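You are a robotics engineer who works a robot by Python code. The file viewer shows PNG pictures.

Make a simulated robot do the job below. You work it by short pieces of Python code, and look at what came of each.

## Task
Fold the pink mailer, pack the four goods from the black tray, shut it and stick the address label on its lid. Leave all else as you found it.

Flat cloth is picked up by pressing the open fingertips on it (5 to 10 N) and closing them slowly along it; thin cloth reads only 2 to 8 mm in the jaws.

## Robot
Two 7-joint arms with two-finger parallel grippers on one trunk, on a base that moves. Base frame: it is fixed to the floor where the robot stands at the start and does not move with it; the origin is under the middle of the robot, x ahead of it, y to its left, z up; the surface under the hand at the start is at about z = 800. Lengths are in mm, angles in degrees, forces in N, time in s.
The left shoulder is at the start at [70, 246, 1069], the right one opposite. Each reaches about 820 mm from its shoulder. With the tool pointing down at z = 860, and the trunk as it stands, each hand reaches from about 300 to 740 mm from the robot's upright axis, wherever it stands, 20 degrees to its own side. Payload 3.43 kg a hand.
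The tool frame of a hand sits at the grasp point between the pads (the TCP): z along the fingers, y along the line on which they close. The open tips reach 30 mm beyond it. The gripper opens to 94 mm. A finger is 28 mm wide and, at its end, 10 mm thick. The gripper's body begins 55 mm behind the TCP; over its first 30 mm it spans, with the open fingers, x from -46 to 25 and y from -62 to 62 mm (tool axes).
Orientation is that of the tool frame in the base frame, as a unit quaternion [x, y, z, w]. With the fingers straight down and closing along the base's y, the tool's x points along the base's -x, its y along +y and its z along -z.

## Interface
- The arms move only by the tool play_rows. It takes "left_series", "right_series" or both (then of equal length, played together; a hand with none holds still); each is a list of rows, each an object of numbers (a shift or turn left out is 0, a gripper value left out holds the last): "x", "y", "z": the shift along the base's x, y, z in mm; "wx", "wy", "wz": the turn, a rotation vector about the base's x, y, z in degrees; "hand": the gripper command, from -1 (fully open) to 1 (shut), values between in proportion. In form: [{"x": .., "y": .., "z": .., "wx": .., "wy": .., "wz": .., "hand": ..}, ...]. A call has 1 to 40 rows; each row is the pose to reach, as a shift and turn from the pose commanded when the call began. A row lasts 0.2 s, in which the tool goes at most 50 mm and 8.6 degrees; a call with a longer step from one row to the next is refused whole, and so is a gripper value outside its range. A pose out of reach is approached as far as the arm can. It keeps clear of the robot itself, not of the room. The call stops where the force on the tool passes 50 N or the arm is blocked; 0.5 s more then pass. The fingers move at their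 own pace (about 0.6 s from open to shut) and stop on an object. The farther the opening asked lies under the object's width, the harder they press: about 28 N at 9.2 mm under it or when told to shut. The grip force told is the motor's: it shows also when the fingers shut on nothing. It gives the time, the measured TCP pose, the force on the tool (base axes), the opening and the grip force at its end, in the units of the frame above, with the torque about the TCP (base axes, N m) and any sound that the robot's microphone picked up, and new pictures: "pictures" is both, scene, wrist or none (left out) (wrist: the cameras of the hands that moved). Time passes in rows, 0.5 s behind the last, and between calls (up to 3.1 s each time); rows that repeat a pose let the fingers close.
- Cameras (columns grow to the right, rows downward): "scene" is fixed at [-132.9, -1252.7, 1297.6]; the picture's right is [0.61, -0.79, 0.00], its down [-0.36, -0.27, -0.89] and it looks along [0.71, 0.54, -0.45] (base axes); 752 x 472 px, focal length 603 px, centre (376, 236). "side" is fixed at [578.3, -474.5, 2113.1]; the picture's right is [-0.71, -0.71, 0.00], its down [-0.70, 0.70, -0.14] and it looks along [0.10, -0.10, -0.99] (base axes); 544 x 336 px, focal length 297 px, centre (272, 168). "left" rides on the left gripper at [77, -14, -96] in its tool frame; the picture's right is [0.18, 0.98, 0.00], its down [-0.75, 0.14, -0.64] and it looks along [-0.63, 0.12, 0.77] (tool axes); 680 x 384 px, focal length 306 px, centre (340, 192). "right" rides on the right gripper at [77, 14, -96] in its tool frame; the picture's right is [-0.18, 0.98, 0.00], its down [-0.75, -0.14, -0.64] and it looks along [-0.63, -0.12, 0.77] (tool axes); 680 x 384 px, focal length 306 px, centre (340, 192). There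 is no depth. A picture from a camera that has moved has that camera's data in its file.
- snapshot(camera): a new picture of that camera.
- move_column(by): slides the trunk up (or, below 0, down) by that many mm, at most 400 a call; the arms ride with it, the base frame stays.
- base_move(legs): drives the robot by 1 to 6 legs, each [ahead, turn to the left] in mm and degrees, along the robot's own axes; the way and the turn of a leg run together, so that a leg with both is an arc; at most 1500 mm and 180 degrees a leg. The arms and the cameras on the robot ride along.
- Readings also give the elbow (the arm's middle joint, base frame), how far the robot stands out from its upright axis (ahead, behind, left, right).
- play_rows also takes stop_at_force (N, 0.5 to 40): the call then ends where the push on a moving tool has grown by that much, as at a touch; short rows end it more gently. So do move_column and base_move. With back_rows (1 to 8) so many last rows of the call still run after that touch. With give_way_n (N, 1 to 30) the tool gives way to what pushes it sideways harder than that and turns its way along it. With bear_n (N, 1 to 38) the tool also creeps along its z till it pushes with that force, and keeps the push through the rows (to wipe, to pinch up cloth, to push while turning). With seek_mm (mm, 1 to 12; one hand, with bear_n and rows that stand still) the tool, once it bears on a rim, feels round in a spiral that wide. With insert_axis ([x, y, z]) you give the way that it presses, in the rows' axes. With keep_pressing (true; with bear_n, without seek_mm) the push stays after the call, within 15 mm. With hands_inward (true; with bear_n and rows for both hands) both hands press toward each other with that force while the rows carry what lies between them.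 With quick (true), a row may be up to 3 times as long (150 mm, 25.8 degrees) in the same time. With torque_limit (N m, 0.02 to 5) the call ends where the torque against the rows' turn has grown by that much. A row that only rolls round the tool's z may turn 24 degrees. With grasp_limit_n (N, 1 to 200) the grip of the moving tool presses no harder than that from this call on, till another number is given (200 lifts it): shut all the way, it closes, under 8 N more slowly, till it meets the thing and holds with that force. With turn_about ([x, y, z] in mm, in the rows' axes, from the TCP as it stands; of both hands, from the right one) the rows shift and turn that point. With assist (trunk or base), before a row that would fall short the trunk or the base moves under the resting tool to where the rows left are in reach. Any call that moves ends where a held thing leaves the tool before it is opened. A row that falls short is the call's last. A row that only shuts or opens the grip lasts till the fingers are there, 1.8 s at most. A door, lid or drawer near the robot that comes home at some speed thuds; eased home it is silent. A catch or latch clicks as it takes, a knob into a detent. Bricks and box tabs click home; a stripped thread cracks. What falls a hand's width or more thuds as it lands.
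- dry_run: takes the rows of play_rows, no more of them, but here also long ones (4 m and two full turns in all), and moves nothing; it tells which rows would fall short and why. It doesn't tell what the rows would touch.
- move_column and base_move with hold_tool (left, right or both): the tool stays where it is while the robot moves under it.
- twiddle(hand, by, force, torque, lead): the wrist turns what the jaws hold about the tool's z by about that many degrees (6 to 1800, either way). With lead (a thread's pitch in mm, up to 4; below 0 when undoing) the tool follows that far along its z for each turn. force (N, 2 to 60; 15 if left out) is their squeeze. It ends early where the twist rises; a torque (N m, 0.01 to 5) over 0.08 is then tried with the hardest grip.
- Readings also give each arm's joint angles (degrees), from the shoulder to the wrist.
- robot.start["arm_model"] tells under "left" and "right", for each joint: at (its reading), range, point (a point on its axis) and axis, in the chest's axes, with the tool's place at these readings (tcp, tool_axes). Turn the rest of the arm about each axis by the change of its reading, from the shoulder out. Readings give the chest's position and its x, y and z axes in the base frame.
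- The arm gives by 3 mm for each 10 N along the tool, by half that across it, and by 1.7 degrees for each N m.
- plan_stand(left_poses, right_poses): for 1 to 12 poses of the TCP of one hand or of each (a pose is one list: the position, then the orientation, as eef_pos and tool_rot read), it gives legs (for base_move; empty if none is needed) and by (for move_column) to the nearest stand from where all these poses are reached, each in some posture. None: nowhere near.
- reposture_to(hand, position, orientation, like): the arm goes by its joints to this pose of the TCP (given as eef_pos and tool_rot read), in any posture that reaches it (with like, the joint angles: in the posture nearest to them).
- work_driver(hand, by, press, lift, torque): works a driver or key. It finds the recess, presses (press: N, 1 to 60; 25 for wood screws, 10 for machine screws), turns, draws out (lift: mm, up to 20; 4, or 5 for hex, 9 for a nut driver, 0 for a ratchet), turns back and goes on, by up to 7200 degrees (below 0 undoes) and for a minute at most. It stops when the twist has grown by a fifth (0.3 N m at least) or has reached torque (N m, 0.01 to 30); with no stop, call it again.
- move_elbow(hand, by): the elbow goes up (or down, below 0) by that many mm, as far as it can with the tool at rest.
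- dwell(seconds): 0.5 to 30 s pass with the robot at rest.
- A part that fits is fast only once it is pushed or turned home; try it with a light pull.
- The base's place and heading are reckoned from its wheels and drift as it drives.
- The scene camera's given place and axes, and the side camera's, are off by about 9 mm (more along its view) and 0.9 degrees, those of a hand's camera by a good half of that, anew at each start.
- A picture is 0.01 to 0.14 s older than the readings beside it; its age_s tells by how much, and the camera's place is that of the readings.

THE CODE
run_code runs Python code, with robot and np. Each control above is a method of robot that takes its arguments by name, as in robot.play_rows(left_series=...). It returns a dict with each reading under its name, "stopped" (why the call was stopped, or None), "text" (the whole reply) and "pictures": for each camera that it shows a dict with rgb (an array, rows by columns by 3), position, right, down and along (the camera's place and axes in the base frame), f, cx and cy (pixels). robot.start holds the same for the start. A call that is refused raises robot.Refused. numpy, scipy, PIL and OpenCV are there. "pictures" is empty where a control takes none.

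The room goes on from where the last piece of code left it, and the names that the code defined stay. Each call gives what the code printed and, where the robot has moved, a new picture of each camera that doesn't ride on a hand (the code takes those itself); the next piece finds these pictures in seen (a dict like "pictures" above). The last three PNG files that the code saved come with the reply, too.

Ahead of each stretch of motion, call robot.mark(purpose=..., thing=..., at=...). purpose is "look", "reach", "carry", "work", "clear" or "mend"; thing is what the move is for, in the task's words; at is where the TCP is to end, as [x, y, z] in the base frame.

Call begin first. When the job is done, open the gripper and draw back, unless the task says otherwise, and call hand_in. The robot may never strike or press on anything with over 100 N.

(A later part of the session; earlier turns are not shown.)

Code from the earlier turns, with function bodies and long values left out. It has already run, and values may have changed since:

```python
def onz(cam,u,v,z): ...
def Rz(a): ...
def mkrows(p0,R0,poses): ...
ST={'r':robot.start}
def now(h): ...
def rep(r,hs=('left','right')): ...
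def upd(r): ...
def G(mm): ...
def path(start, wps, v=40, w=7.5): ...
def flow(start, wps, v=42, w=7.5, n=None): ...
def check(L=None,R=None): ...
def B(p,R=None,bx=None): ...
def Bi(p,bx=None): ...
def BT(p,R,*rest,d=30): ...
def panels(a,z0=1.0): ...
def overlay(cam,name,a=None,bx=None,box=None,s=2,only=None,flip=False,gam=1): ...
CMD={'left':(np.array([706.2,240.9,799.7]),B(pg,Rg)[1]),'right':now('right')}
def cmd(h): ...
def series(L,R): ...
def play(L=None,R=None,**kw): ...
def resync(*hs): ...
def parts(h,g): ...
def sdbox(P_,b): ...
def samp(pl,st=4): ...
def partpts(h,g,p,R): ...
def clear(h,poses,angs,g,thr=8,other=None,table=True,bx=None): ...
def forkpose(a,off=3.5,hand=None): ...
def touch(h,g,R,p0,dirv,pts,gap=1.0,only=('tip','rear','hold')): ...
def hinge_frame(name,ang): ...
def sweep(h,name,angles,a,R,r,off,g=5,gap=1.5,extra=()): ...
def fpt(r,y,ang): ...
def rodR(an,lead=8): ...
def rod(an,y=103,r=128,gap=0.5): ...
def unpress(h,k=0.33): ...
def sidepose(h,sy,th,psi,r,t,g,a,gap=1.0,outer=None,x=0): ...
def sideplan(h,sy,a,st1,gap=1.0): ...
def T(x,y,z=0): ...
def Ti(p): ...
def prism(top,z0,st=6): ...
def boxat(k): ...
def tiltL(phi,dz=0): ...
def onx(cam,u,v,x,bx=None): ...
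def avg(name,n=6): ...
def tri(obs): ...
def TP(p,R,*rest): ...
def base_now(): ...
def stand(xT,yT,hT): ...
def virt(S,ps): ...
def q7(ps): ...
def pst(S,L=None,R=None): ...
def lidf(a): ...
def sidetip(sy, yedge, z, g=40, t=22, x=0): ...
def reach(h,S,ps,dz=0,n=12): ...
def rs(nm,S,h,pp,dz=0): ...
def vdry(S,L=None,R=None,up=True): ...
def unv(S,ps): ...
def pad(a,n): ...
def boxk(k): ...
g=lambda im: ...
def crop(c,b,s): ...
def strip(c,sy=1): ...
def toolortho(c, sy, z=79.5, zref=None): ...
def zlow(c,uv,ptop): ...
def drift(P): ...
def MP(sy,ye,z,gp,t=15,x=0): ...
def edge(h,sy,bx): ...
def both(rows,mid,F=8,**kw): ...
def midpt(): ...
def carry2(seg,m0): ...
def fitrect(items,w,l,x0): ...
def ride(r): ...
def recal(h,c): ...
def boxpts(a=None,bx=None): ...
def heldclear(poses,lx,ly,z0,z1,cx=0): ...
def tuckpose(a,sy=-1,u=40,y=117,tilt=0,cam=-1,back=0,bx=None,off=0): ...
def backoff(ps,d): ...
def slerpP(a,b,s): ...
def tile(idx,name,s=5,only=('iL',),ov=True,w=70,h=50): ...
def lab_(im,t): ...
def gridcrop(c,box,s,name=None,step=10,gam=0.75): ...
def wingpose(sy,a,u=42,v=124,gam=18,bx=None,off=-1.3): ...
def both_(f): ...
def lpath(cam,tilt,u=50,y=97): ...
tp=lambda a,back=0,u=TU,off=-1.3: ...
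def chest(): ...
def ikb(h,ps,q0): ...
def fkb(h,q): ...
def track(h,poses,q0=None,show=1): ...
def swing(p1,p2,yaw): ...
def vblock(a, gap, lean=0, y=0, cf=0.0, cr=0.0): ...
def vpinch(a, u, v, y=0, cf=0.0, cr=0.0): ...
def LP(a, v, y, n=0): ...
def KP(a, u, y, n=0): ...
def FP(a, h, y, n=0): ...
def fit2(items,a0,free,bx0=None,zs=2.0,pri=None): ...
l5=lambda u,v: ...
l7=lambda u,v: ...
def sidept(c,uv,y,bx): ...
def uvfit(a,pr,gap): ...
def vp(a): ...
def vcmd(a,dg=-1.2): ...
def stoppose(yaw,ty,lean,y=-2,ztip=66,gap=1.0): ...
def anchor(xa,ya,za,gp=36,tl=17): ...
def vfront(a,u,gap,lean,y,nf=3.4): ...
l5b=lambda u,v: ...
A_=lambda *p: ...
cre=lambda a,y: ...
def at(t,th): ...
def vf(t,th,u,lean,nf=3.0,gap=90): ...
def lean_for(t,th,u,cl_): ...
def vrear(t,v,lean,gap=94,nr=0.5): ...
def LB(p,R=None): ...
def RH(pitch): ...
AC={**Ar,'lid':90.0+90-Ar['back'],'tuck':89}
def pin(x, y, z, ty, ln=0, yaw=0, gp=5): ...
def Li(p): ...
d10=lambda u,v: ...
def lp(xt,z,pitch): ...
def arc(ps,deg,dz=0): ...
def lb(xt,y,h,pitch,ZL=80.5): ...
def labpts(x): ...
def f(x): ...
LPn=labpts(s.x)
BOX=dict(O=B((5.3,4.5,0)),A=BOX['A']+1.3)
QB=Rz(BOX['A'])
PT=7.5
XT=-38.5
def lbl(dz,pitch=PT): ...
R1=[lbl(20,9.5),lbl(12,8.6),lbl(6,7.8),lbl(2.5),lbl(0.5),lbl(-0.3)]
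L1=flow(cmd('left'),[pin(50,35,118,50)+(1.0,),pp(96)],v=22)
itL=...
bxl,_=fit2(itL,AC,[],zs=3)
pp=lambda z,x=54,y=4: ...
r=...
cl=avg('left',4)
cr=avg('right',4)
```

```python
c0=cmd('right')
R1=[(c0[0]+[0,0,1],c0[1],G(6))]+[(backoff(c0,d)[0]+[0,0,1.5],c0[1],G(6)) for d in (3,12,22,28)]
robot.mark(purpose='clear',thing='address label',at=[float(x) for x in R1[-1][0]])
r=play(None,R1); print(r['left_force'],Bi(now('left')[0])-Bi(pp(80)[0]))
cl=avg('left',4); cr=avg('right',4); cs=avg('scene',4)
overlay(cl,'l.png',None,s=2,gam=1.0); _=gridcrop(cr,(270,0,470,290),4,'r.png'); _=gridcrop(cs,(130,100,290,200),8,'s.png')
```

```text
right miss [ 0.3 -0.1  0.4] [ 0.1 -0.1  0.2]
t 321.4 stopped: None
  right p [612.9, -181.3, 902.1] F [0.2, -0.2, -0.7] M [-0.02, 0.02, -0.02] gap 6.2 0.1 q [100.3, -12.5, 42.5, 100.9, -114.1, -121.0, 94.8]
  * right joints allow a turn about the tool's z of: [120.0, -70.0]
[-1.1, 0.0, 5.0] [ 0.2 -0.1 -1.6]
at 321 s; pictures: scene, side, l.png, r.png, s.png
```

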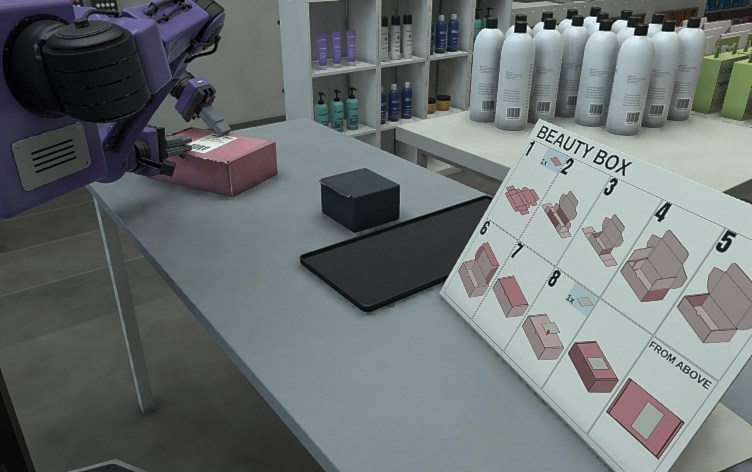

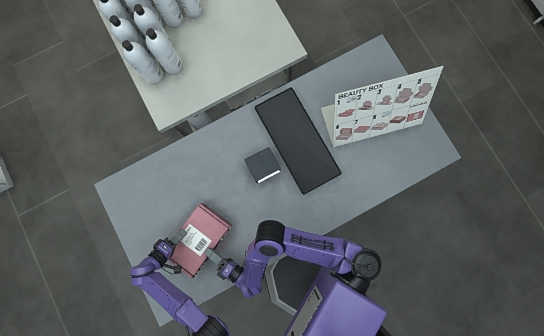

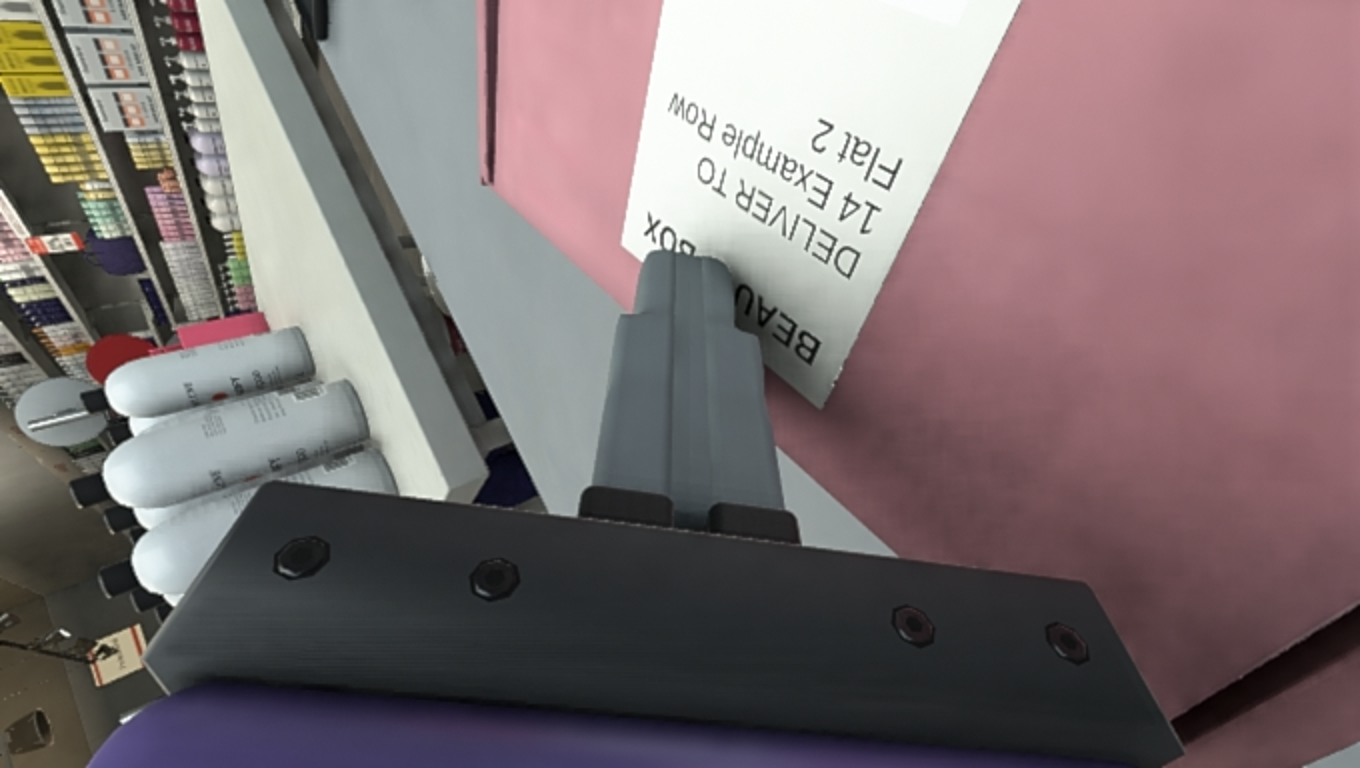

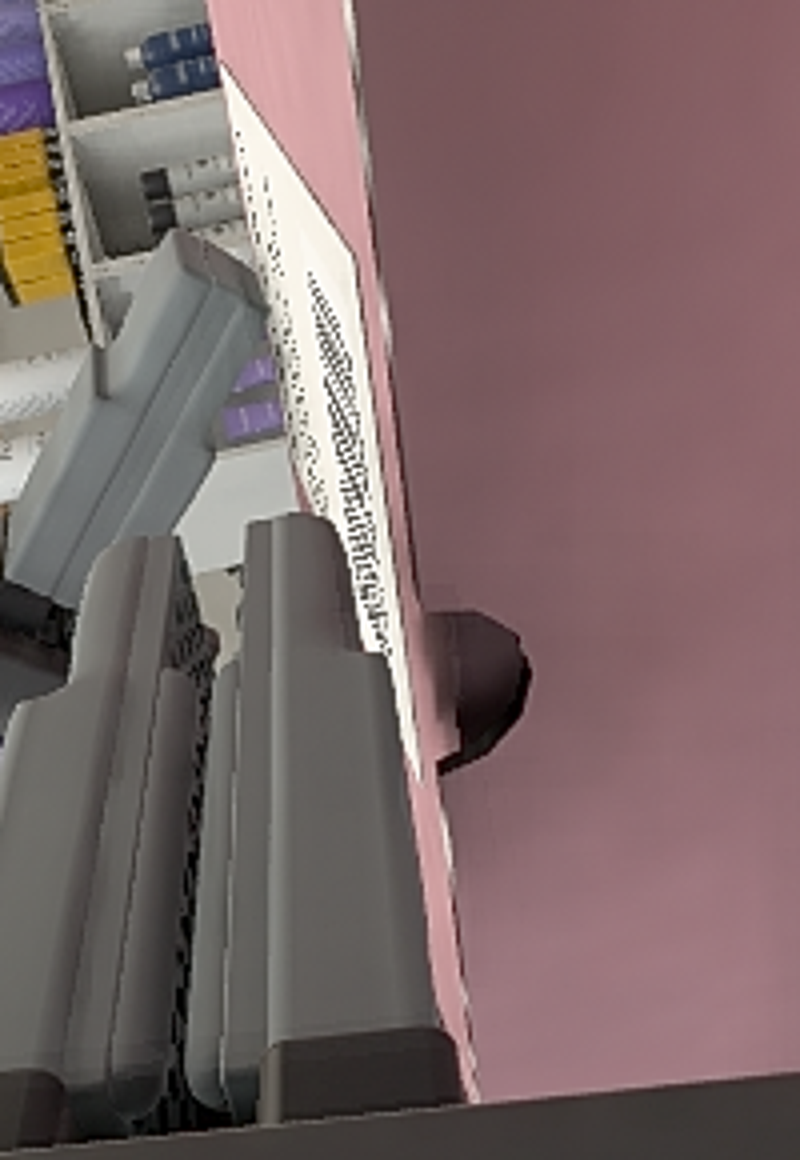

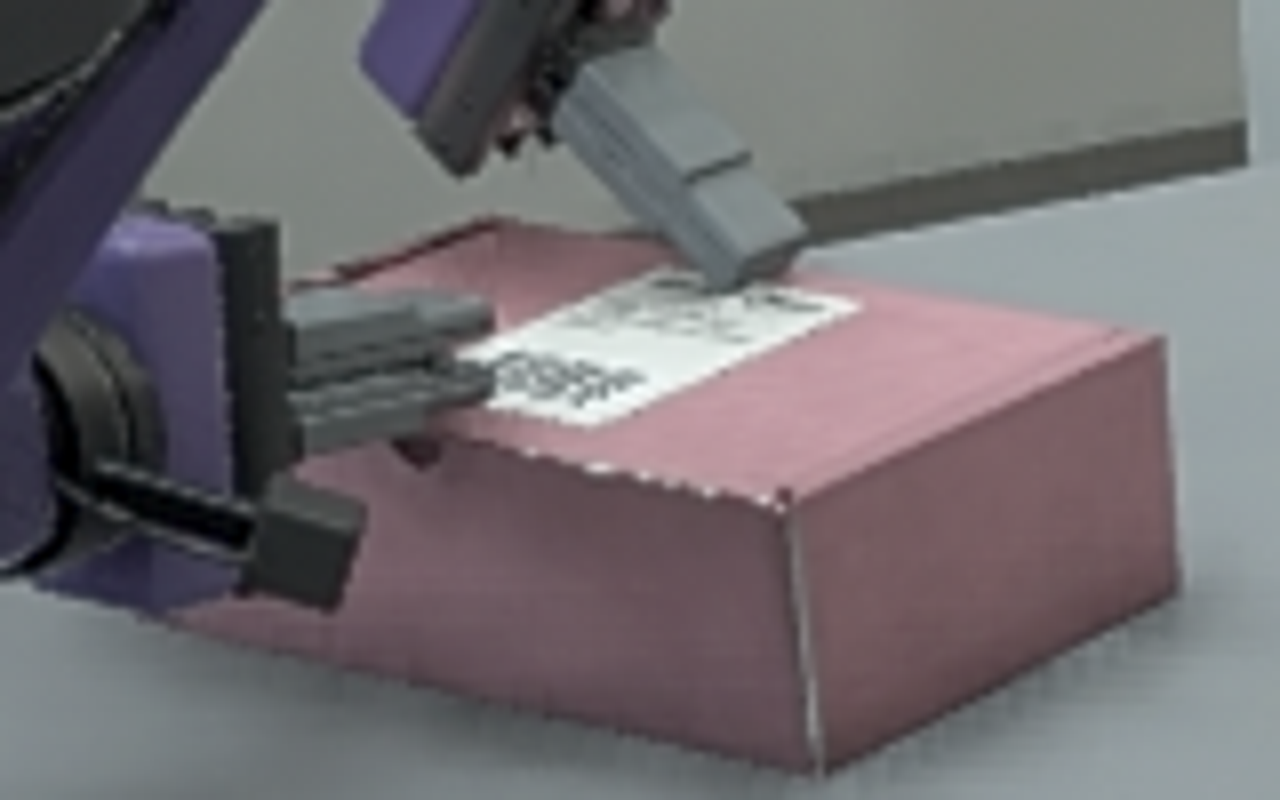

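```python
from PIL import Image
for n in ('scene','right','left'):
    r=robot.snapshot(camera=n)
    c=r['pictures'][n]
    im=Image.fromarray(c['rgb'])
    if n=='scene': im=im.crop((110,70,330,220)).resize((1100,750),Image.LANCZOS)
    else: im=im.resize((1360,768),Image.LANCZOS)
    im.save(f'/tmp/s_{n}.png')
print(r['text'])
```

```text
taken
at 321 s; pictures: s_scene.png, s_right.png, s_left.png
```

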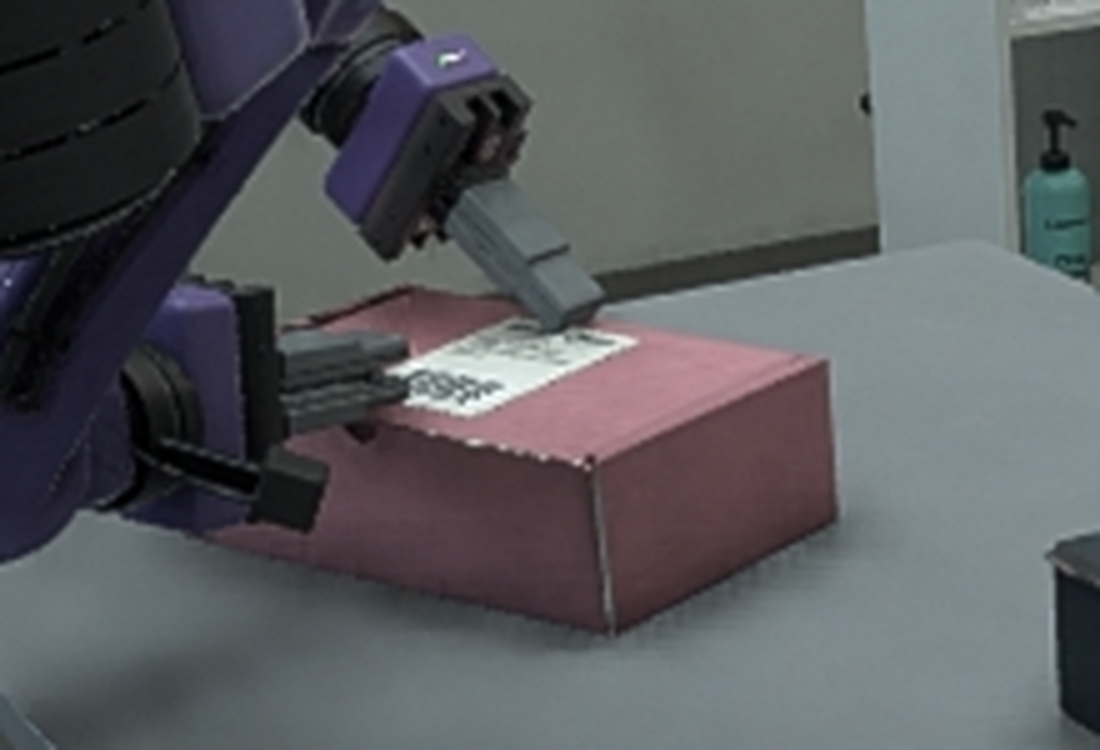

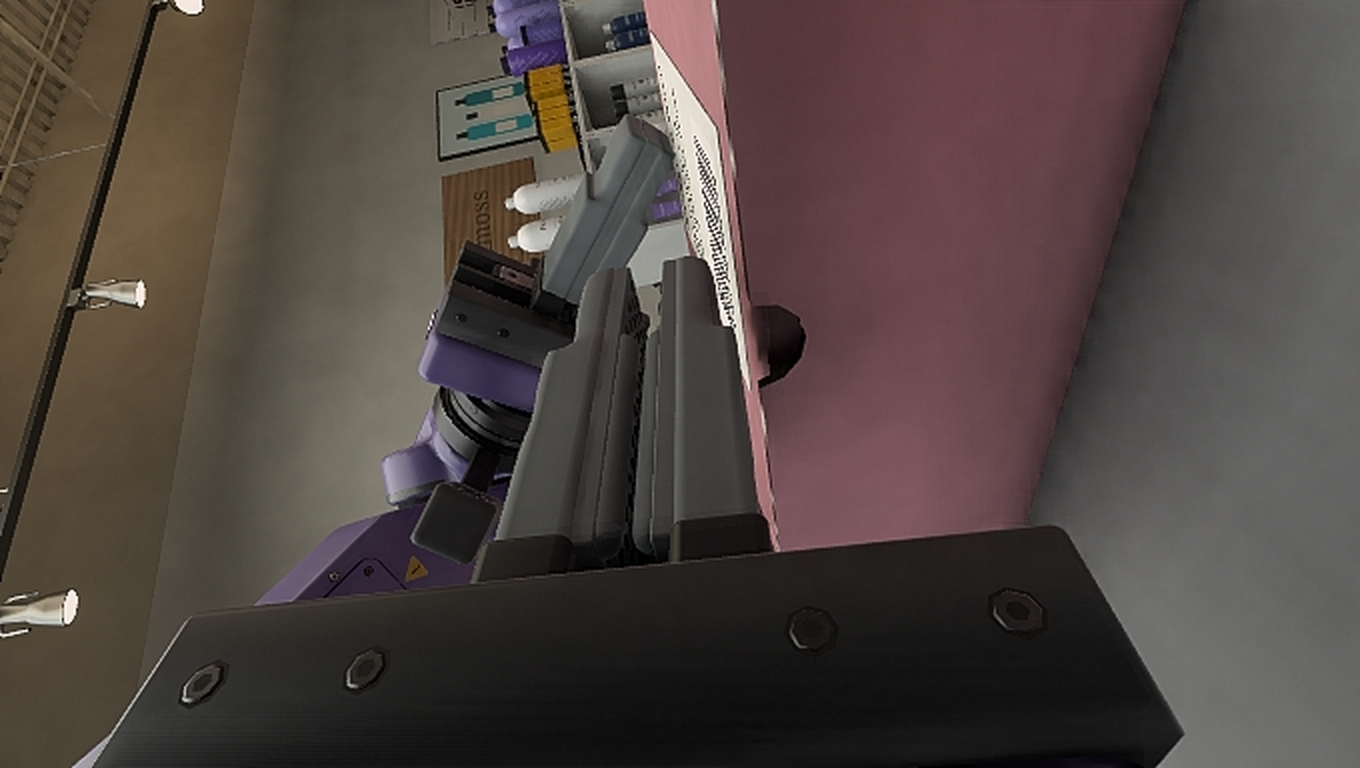

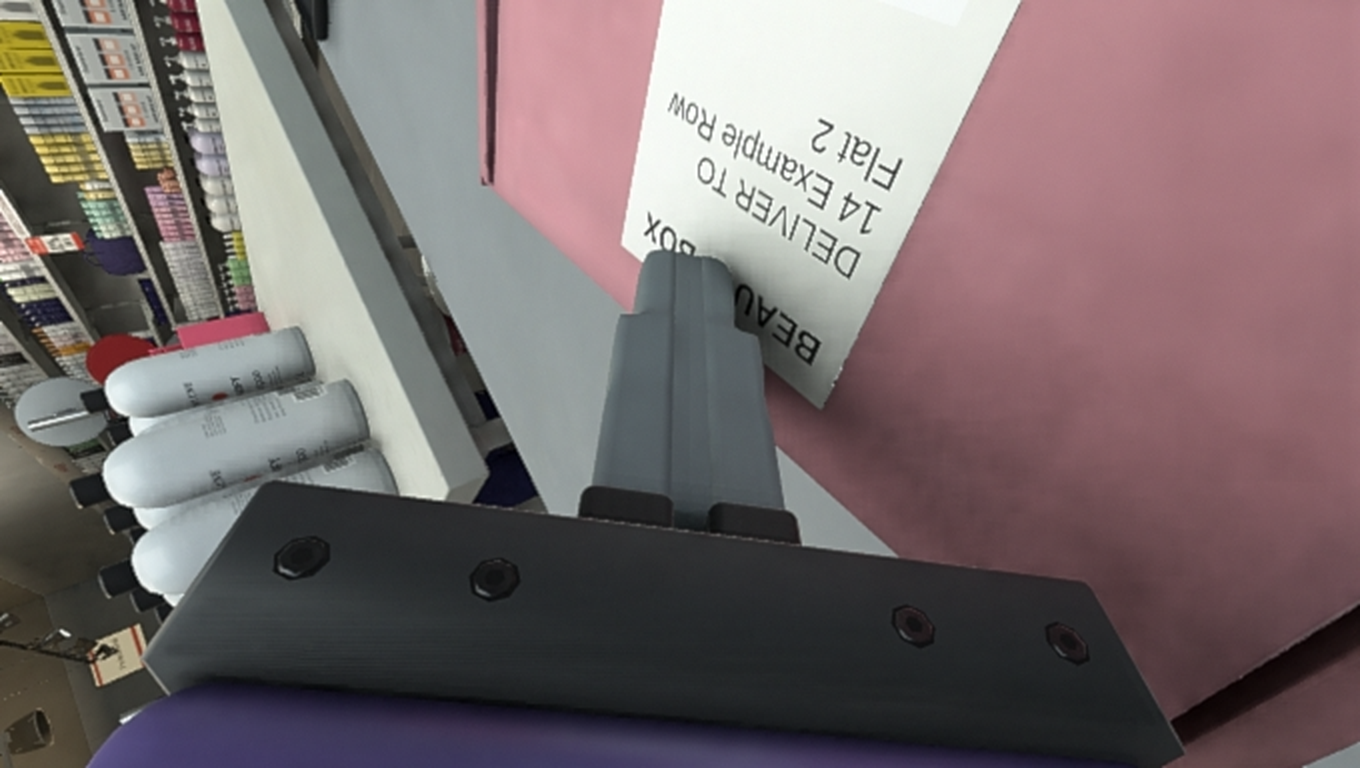

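```python
P=panels(AC); print(np.round(P['lid'],1)); print(np.round(P['front'],1))
def rp(x,y,z,pitch):
    R=RH(pitch); cs=np.array([[0,sy*9.55,30] for sy in (-1,1)]); c=cs[np.argmin((cs@R.T)[:,2])]
    return B(np.array([x,y,z])-R@c,R)+(1.0,)
oth=partpts('left',0,*now('left'))
for pit in (30,40,50):
    print('pitch',pit)
    wps=[rp(-40,0,100,pit*0.7),rp(22,0,90,pit),rp(22,0,77,pit),rp(-50,0,75,pit),rp(-50,0,88,pit),rp(22,24,88,pit),rp(22,24,77,pit),rp(-50,24,75,pit),rp(-50,24,88,pit),rp(40,-24,88,pit),rp(40,-24,77,pit),rp(-50,-24,75,pit)]
    check(R=wps) if False else None
    Rr=path(cmd('right'),wps,v=45)
    check(R=Rr[:40])
    clear('right',Rr,AC,0,thr=12,other=oth)
```

```text
[[  79.9 -114.    79. ]
 [ -75.1 -114.    79. ]
 [ -75.1  114.    79. ]
 [  79.9  114.    79. ]]
[[ -79.   123.     1. ]
 [ -80.2  123.    79. ]
 [ -80.2 -123.    79. ]
 [ -79.  -123.     1. ]]
pitch 30
dry 0 21 every row is in reach
right clear: {('tip+', 'lid'): (-2.3, 20), ('body', 'lid'): (-0.5, 17), ('body', 'tuck'): (-0.1, 4), ('tip-', 'other'): (0.1, 17), ('body', 'front'): (0.9, 4), ('rear+', 'lid'): (6.6, 19), ('tip-', 'lid'): (4.3, 6), ('tip+', 'front'): (11.7, 6), ('rear+', 'front'): (6.0, 20), ('tip+', 'tuck'): (9.1, 6), ('rear+', 'tuck'): (7.0, 6), ('conn', 'other'): (11.1, 9), ('tip+', 'other'): (0.1, 16)}
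pitch 40
dry 0 22 every row is in reach
right clear: {('tip+', 'lid'): (-2.8, 7), ('tip-', 'other'): (0.1, 18), ('tip-', 'lid'): (3.3, 7), ('rear+', 'lid'): (10.9, 21), ('rear+', 'front'): (11.3, 21), ('rear+', 'tuck'): (10.9, 21), ('conn', 'other'): (0.5, 10), ('tip+', 'other'): (0.1, 17)}
pitch 50
dry 0 23 every row is in reach
right clear: {('tip+', 'lid'): (-2.2, 22), ('tip+', 'other'): (0.1, 18), ('tip-', 'other'): (0.1, 19), ('tip-', 'lid'): (2.3, 8), ('body', 'other'): (10.2, 12), ('conn', 'other'): (-6.8, 11)}
at 321 s; pictures: scene, side
```

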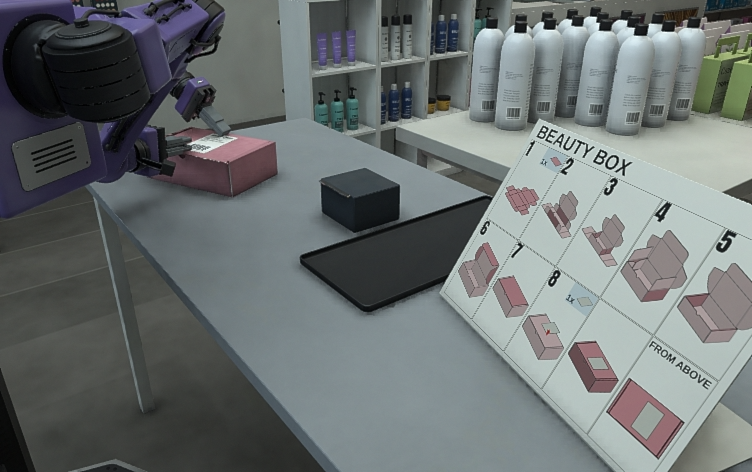

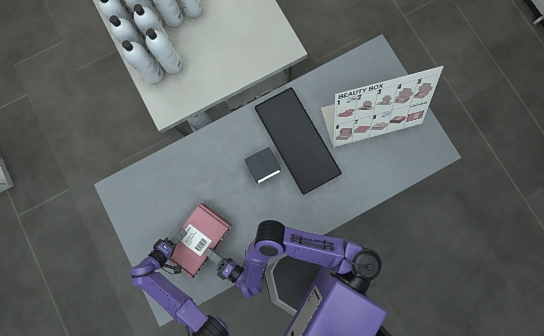

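```python
for pit in (34,38):
  for (x,y) in ((12,0),(20,0),(24,-24),(12,24),(0,24),(-10,24)):
    print(pit,x,y,end=' '); clear('right',[rp(x,y,86,pit),rp(x,y,77,pit)],AC,0,thr=18,other=oth)
print(ST['r']['text'])
```

```text
34 12 0 right clear: {('body', 'front'): (7.6, 1), ('tip+', 'lid'): (-0.7, 1), ('tip-', 'lid'): (5.9, 1), ('body', 'lid'): (11.7, 1), ('body', 'tuck'): (11.7, 1), ('tip-', 'other'): (17.6, 0), ('rear+', 'lid'): (9.9, 1)}
34 20 0 right clear: {('body', 'front'): (6.0, 1), ('tip+', 'lid'): (-1.2, 1), ('tip-', 'lid'): (6.0, 1), ('body', 'lid'): (5.9, 1), ('body', 'tuck'): (5.9, 1), ('tip+', 'other'): (14.9, 0), ('tip-', 'other'): (9.6, 0), ('rear+', 'lid'): (9.9, 1)}
34 24 -24 right clear: {('body', 'front'): (8.2, 1), ('tip+', 'lid'): (-1.3, 1), ('tip-', 'lid'): (6.0, 1), ('body', 'lid'): (5.4, 1), ('body', 'tuck'): (5.6, 1), ('tip+', 'other'): (11.0, 0), ('tip-', 'other'): (6.0, 1), ('rear+', 'lid'): (9.9, 1)}
34 12 24 right clear: {('body', 'front'): (7.6, 1), ('tip+', 'lid'): (-0.7, 1), ('tip-', 'lid'): (5.9, 1), ('body', 'lid'): (11.7, 1), ('body', 'tuck'): (11.7, 1), ('tip-', 'other'): (17.5, 0), ('conn', 'other'): (11.6, 0), ('rear+', 'lid'): (9.9, 1)}
34 0 24 right clear: {('tip+', 'lid'): (-1.1, 1), ('tip-', 'lid'): (5.9, 1), ('body', 'front'): (17.4, 1), ('rear+', 'lid'): (9.9, 1)}
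34 -10 24 right clear: {('tip+', 'lid'): (-1.1, 1), ('tip-', 'lid'): (6.0, 1), ('rear+', 'lid'): (9.9, 1)}
38 12 0 right clear: {('tip+', 'lid'): (-0.8, 1), ('tip-', 'lid'): (5.6, 1), ('tip-', 'other'): (16.5, 0), ('body', 'front'): (13.0, 1), ('rear+', 'lid'): (11.8, 1), ('body', 'lid'): (15.6, 1), ('body', 'tuck'): (15.6, 1)}
38 20 0 right clear: {('tip+', 'lid'): (-1.1, 1), ('tip-', 'lid'): (5.5, 1), ('tip+', 'other'): (14.4, 0), ('tip-', 'other'): (8.5, 0), ('body', 'front'): (12.6, 1), ('rear+', 'lid'): (11.8, 1), ('body', 'lid'): (12.3, 1), ('body', 'tuck'): (12.3, 1)}
38 24 -24 right clear: {('tip+', 'lid'): (-1.4, 1), ('tip-', 'lid'): (5.6, 1), ('tip+', 'other'): (10.5, 0), ('tip-', 'other'): (5.4, 1), ('body', 'front'): (14.2, 1), ('rear+', 'lid'): (11.8, 1), ('body', 'lid'): (12.2, 1), ('body', 'tuck'): (12.4, 1)}
38 12 24 right clear: {('tip+', 'lid'): (-0.8, 1), ('tip-', 'lid'): (5.6, 1), ('tip-', 'other'): (16.5, 0), ('conn', 'other'): (7.8, 0), ('body', 'front'): (13.0, 1), ('rear+', 'lid'): (11.8, 1), ('body', 'lid'): (15.6, 1), ('body', 'tuck'): (15.6, 1)}
38 0 24 right clear: {('tip+', 'lid'): (-0.9, 1), ('tip-', 'lid'): (5.5, 1), ('conn', 'other'): (15.6, 0), ('rear+', 'lid'): (11.8, 1)}
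38 -10 24 right clear: {('tip+', 'lid'): (-1.2, 1), ('tip-', 'lid'): (5.6, 1), ('rear+', 'lid'): (11.8, 1)}
clock: 321.4
left_eef_pos: [758.6, -140.7, 906.9]
left_tool_rot: [-0.065, 0.904, -0.422, 0.03]
left_force: [-1.1, 0.0, 5.0]
left_still pressing with: 6
left_moment: [-0.08, -0.04, 0.0]
left_finger_gap: 0.1
left_finger_force: 19.1
left_joint angles: [96.0, -16.6, -29.8, 38.7, -123.0, 95.7, 124.3]
left_elbow: [438.6, -74.2, 1157.9]
right_eef_pos: [612.9, -181.3, 902.1]
right_tool_rot: [0.57, -0.49, 0.43, -0.501]
right_force: [0.2, -0.2, -0.7]
right_moment: [-0.02, 0.02, -0.02]
right_finger_gap: 6.2
right_finger_force: 0.1
right_joint angles: [100.3, -12.5, 42.5, 100.9, -114.1, -121.0, 94.8]
right_elbow: [510.7, -408.2, 1183.1]
right joints allow a turn about the tool's z of: [120.0, -70.0]
trunk travel left (down, up): [-735.0, 105.0]
robot x, y, heading: [136.1, -325.7, 12.7]
stands out: [723.0, 272.0, 314.0, 311.0]
chest position: [133.6, -325.9, 1154.6]
chest axes: [[0.9747, 0.2236, 0.0005], [-0.2236, 0.9747, 0.0], [-0.0005, -0.0001, 1.0]]
at 321 s; pictures: none, as the robot has not moved
```

```python
PIT=38
robot.mark(purpose='reach',thing='address label',at=[float(v) for v in rp(16,0,81,PIT)[0]])
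Rr=flow(cmd('right'),[rp(-30,0,97,24),rp(10,0,90,PIT),rp(16,0,81.5,PIT)],v=30,w=7)
clear('right',Rr,AC,0,thr=10,other=oth)
if check(R=Rr):
    r=play(R=Rr)
    print(Bi(now('right')[0]), r['right_force'], r['left_force'])
def stroke(h,d,n=8,f=9,pre=3,keep=False):
    d=QB@np.asarray(d,float)
    u=np.arange(1,n+1)/n; u=0.6*u+0.4*(3*u**2-2*u**3)
    rows=[{}]*pre+[dict(x=float(d[0]*k),y=float(d[1]*k),z=float(d[2]*k)) for k in u]
    kw={h+'_series':rows}
    if keep: kw['keep_pressing']=True
    r=upd(robot.play_rows(bear_n=f,insert_axis=[0,0,-1],pictures='wrist',**kw)); resync(h)
    print(r['text']); return r
QB=Rz(BOX['A'])
```

```text
right clear: {('tip+', 'lid'): (2.7, 6)}
dry 0 7 every row is in reach
right miss [ 1.   0.1 -1.5] [ 0.2 -0.3  0.1]
t 324.1 stopped: None
  right p [706.9, -167.4, 906.0] F [-0.2, 0.0, 0.3] M [0.03, -0.02, -0.02] gap 0.0 21.7 q [105.1, -0.1, 51.8, 88.7, -110.9, -74.3, 47.2]
  * right joints allow a turn about the tool's z of: [170.0, -220.0]
[ -0.7   0.  106. ] [-0.2, 0.0, 0.3] [-1.1, 0.5, 6.5]
at 324 s; pictures: scene, side
```

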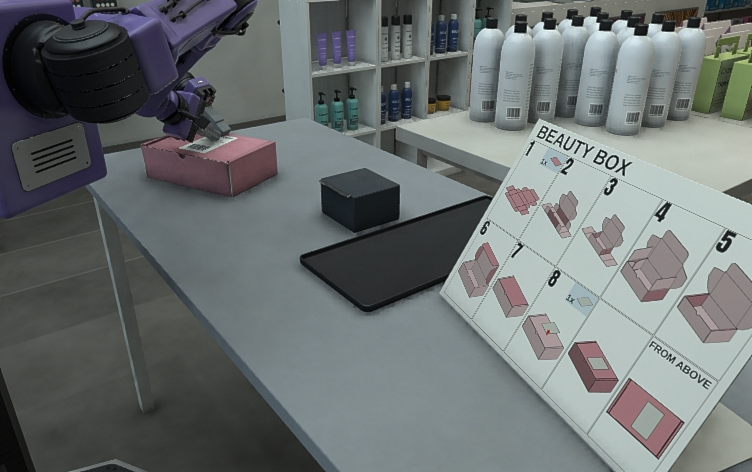

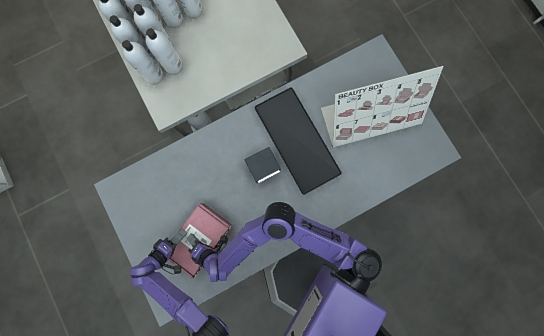

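```python
before=robot.snapshot(camera='left')['pictures']['left']
robot.mark(purpose='work',thing='address label',at=[float(v) for v in rp(-50,0,77,PIT)[0]])
r=stroke('right',[-66,0,0],n=8,f=8,pre=3)
print(Bi(now('right')[0]), Bi(rp(-50,0,77,PIT)[0]))
Image.fromarray(r['pictures']['right']['rgb']).resize((1360,768),Image.LANCZOS).save('/tmp/a_right.png')
c=robot.snapshot(camera='left')['pictures']['left']
Image.fromarray(np.vstack([before['rgb'],c['rgb']])).save('/tmp/a_left.png')
c=robot.snapshot(camera='scene')['pictures']['scene']
gridcrop(c,(130,90,290,200),6,'/tmp/a_scene.png',gam=1)
```

```text
clock: 326.8
left_eef_pos: [758.3, -140.7, 906.6]
left_tool_rot: [-0.063, 0.903, -0.423, 0.03]
left_force: [-1.9, -0.6, 6.8]
left_still pressing with: 6
left_moment: [-0.11, -0.01, -0.02]
left_finger_gap: 0.1
left_finger_force: 19.1
left_joint angles: [95.8, -16.5, -29.9, 38.5, -123.1, 95.9, 124.2]
left_elbow: [441.6, -73.1, 1155.8]
right_eef_pos: [643.6, -177.0, 903.1]
right_tool_rot: [0.676, -0.585, 0.293, -0.339]
right_force: [6.7, 1.0, 6.6]
right_moment: [0.02, -0.21, -0.05]
right_finger_gap: 0.0
right_finger_force: 21.6
right_joint angles: [108.7, -2.1, 50.8, 100.2, -108.6, -82.6, 60.3]
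right_elbow: [523.5, -455.3, 1226.1]
right joints allow a turn about the tool's z of: [160.0, -200.0]
trunk travel left (down, up): [-735.0, 105.0]
robot x, y, heading: [136.1, -325.7, 12.7]
stands out: [723.0, 272.0, 314.0, 312.0]
chest position: [133.3, -326.1, 1154.5]
chest axes: [[0.9747, 0.2237, 0.0008], [-0.2237, 0.9747, 0.0001], [-0.0008, -0.0003, 1.0]]
[-64.7  -0.6 103.1] [-67.8   0.  103. ]
at 327 s; pictures: scene, side, a_right.png, a_left.png, a_scene.png
```

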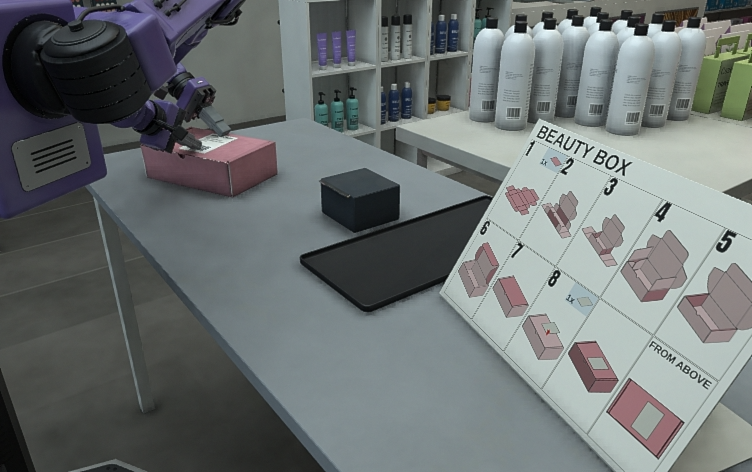

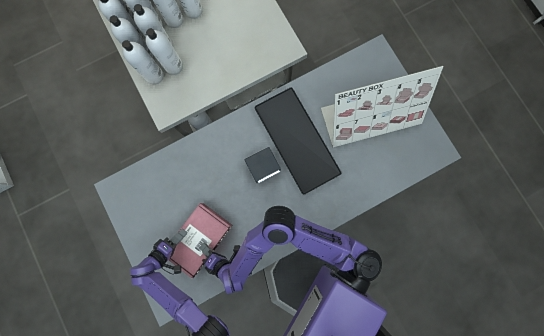

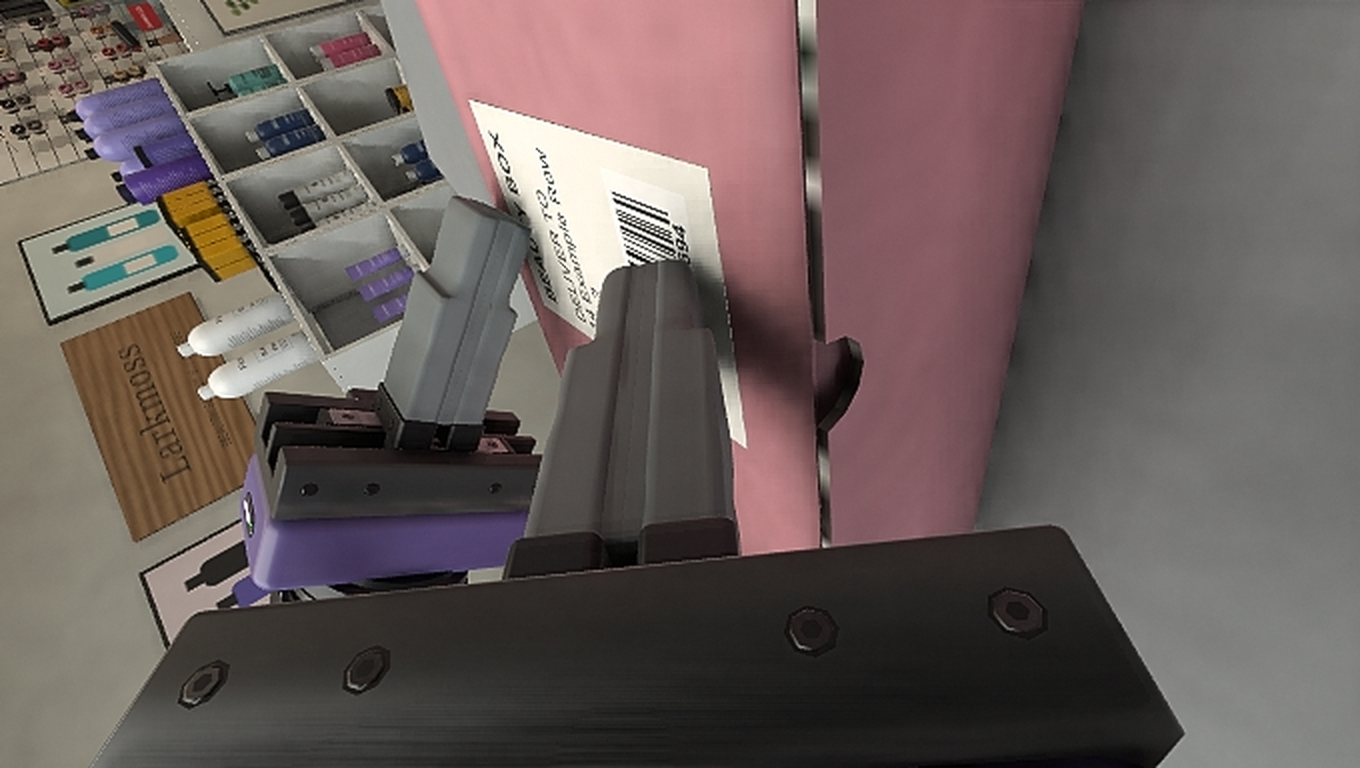

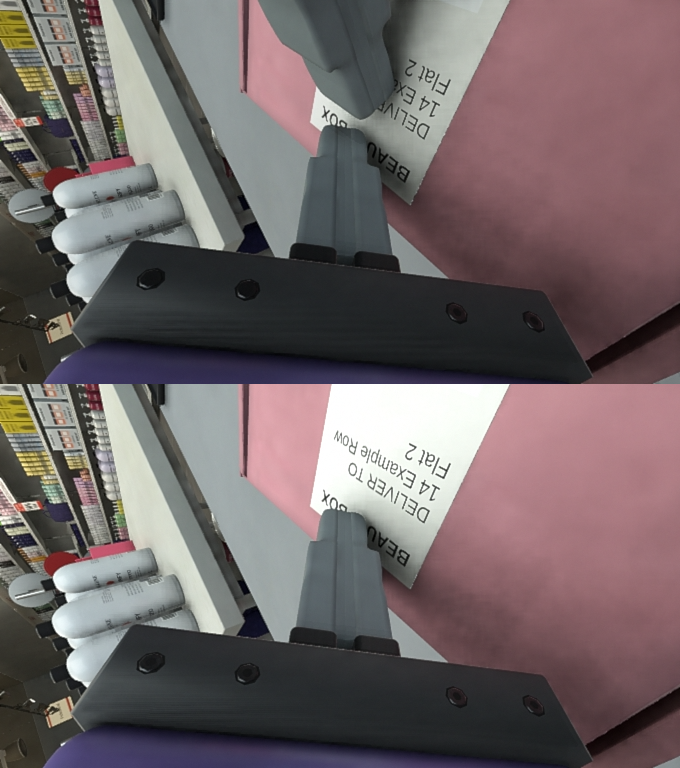

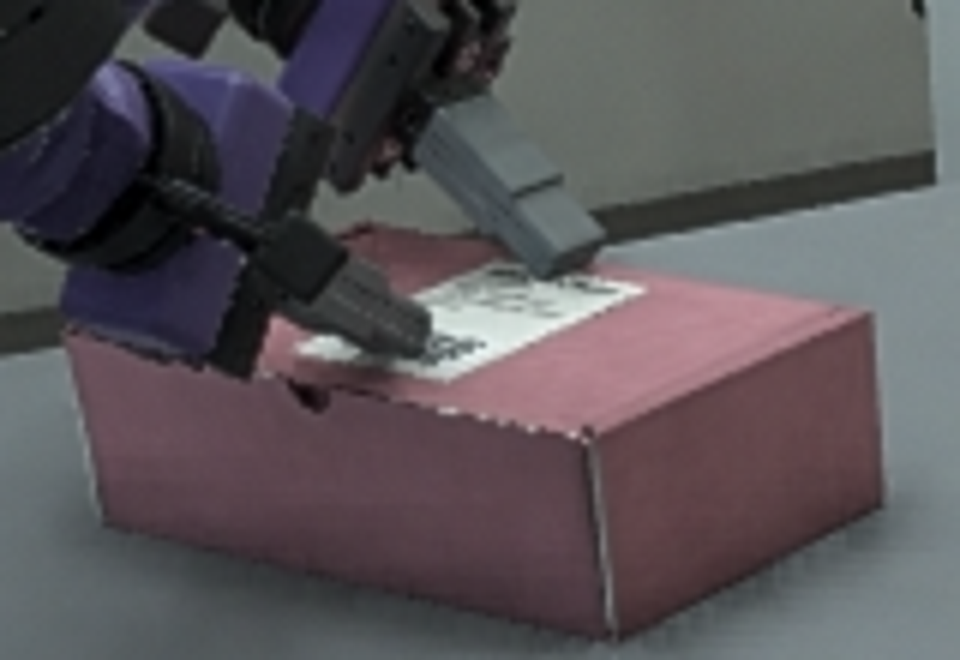

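```python
def hop(x0,y0,x,y,z=81.5):
    return flow(cmd('right'),[rp(x0,y0,84,PIT),rp((x0+x)/2,(y0+y)/2,90,PIT),rp(x,y,z,PIT)],v=28)
oth=partpts('left',0,*now('left'))
Rr=hop(-46,0,19,-24)
clear('right',Rr,AC,0,thr=10,other=oth)
robot.mark(purpose='work',thing='address label',at=[float(v) for v in rp(-53,-24,77,PIT)[0]])
r=play(R=Rr)
if not r['stopped']:
    r=stroke('right',[-74,0,0],n=8,f=8,pre=3)
    print(Bi(now('right')[0]))
    Image.fromarray(r['pictures']['right']['rgb']).resize((1360,768),Image.LANCZOS).save('/tmp/a_right.png')
c=robot.snapshot(camera='left')['pictures']['left']
Image.fromarray(np.vstack([before['rgb'],c['rgb']])).save('/tmp/a_left.png')
# reach of the left hand for the far end (no motion)
for x,y in ((46,-30),(46,32),(20,-10),(20,32)):
    print(x,y,end=' '); check(L=[pp(88,54,4),pp(84,x,y),pp(78,x,y)]) if 0 else print(robot.dry_run(left_series=mkrows(*cmd('left'),[pp(86,x,y),pp(77,x,y)]))['text'])
```

```text
right clear: {('tip+', 'lid'): (2.6, 4), ('tip-', 'other'): (9.4, 4)}
right miss [-2.5  0.9 -0.5] [-0.3  1.1  0.1]
t 328.4 stopped: None
  right p [709.7, -190.0, 907.0] F [-3.8, -0.2, 3.1] M [0.03, 0.05, -0.01] gap 0.0 22.0 q [107.2, 3.0, 49.8, 92.3, -111.3, -71.5, 46.9]
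  * right joints allow a turn about the tool's z of: [180.0, -220.0]
clock: 331.3
left_eef_pos: [758.3, -140.8, 906.6]
left_tool_rot: [-0.063, 0.903, -0.424, 0.03]
left_force: [-2.2, 0.3, 7.1]
left_still pressing with: 6
left_moment: [-0.08, 0.01, -0.03]
left_finger_gap: 0.1
left_finger_force: 19.6
left_joint angles: [95.7, -16.4, -29.9, 38.4, -123.1, 95.9, 124.3]
left_elbow: [441.6, -73.1, 1155.8]
right_eef_pos: [641.3, -200.1, 903.7]
right_tool_rot: [0.679, -0.591, 0.286, -0.329]
right_force: [5.8, 0.2, 5.5]
right_moment: [0.05, -0.25, -0.02]
right_finger_gap: 0.0
right_finger_force: 21.6
right_joint angles: [111.4, 0.9, 49.0, 105.4, -109.0, -80.9, 61.4]
right_elbow: [524.6, -469.4, 1239.8]
right joints allow a turn about the tool's z of: [170.0, -190.0]
trunk travel left (down, up): [-735.0, 105.0]
robot x, y, heading: [136.1, -325.7, 12.7]
stands out: [723.0, 272.0, 314.0, 314.0]
chest position: [133.3, -325.9, 1155.4]
chest axes: [[0.9747, 0.2237, 0.0008], [-0.2237, 0.9747, 0.0001], [-0.0008, -0.0003, 1.0]]
[-70.3 -23.2 103.7]
46 -30 every row is in reach
46 32 every row is in reach
20 -10 every row is in reach
20 32 every row is in reach
at 331 s; pictures: scene, side, a_right.png, a_left.png
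```

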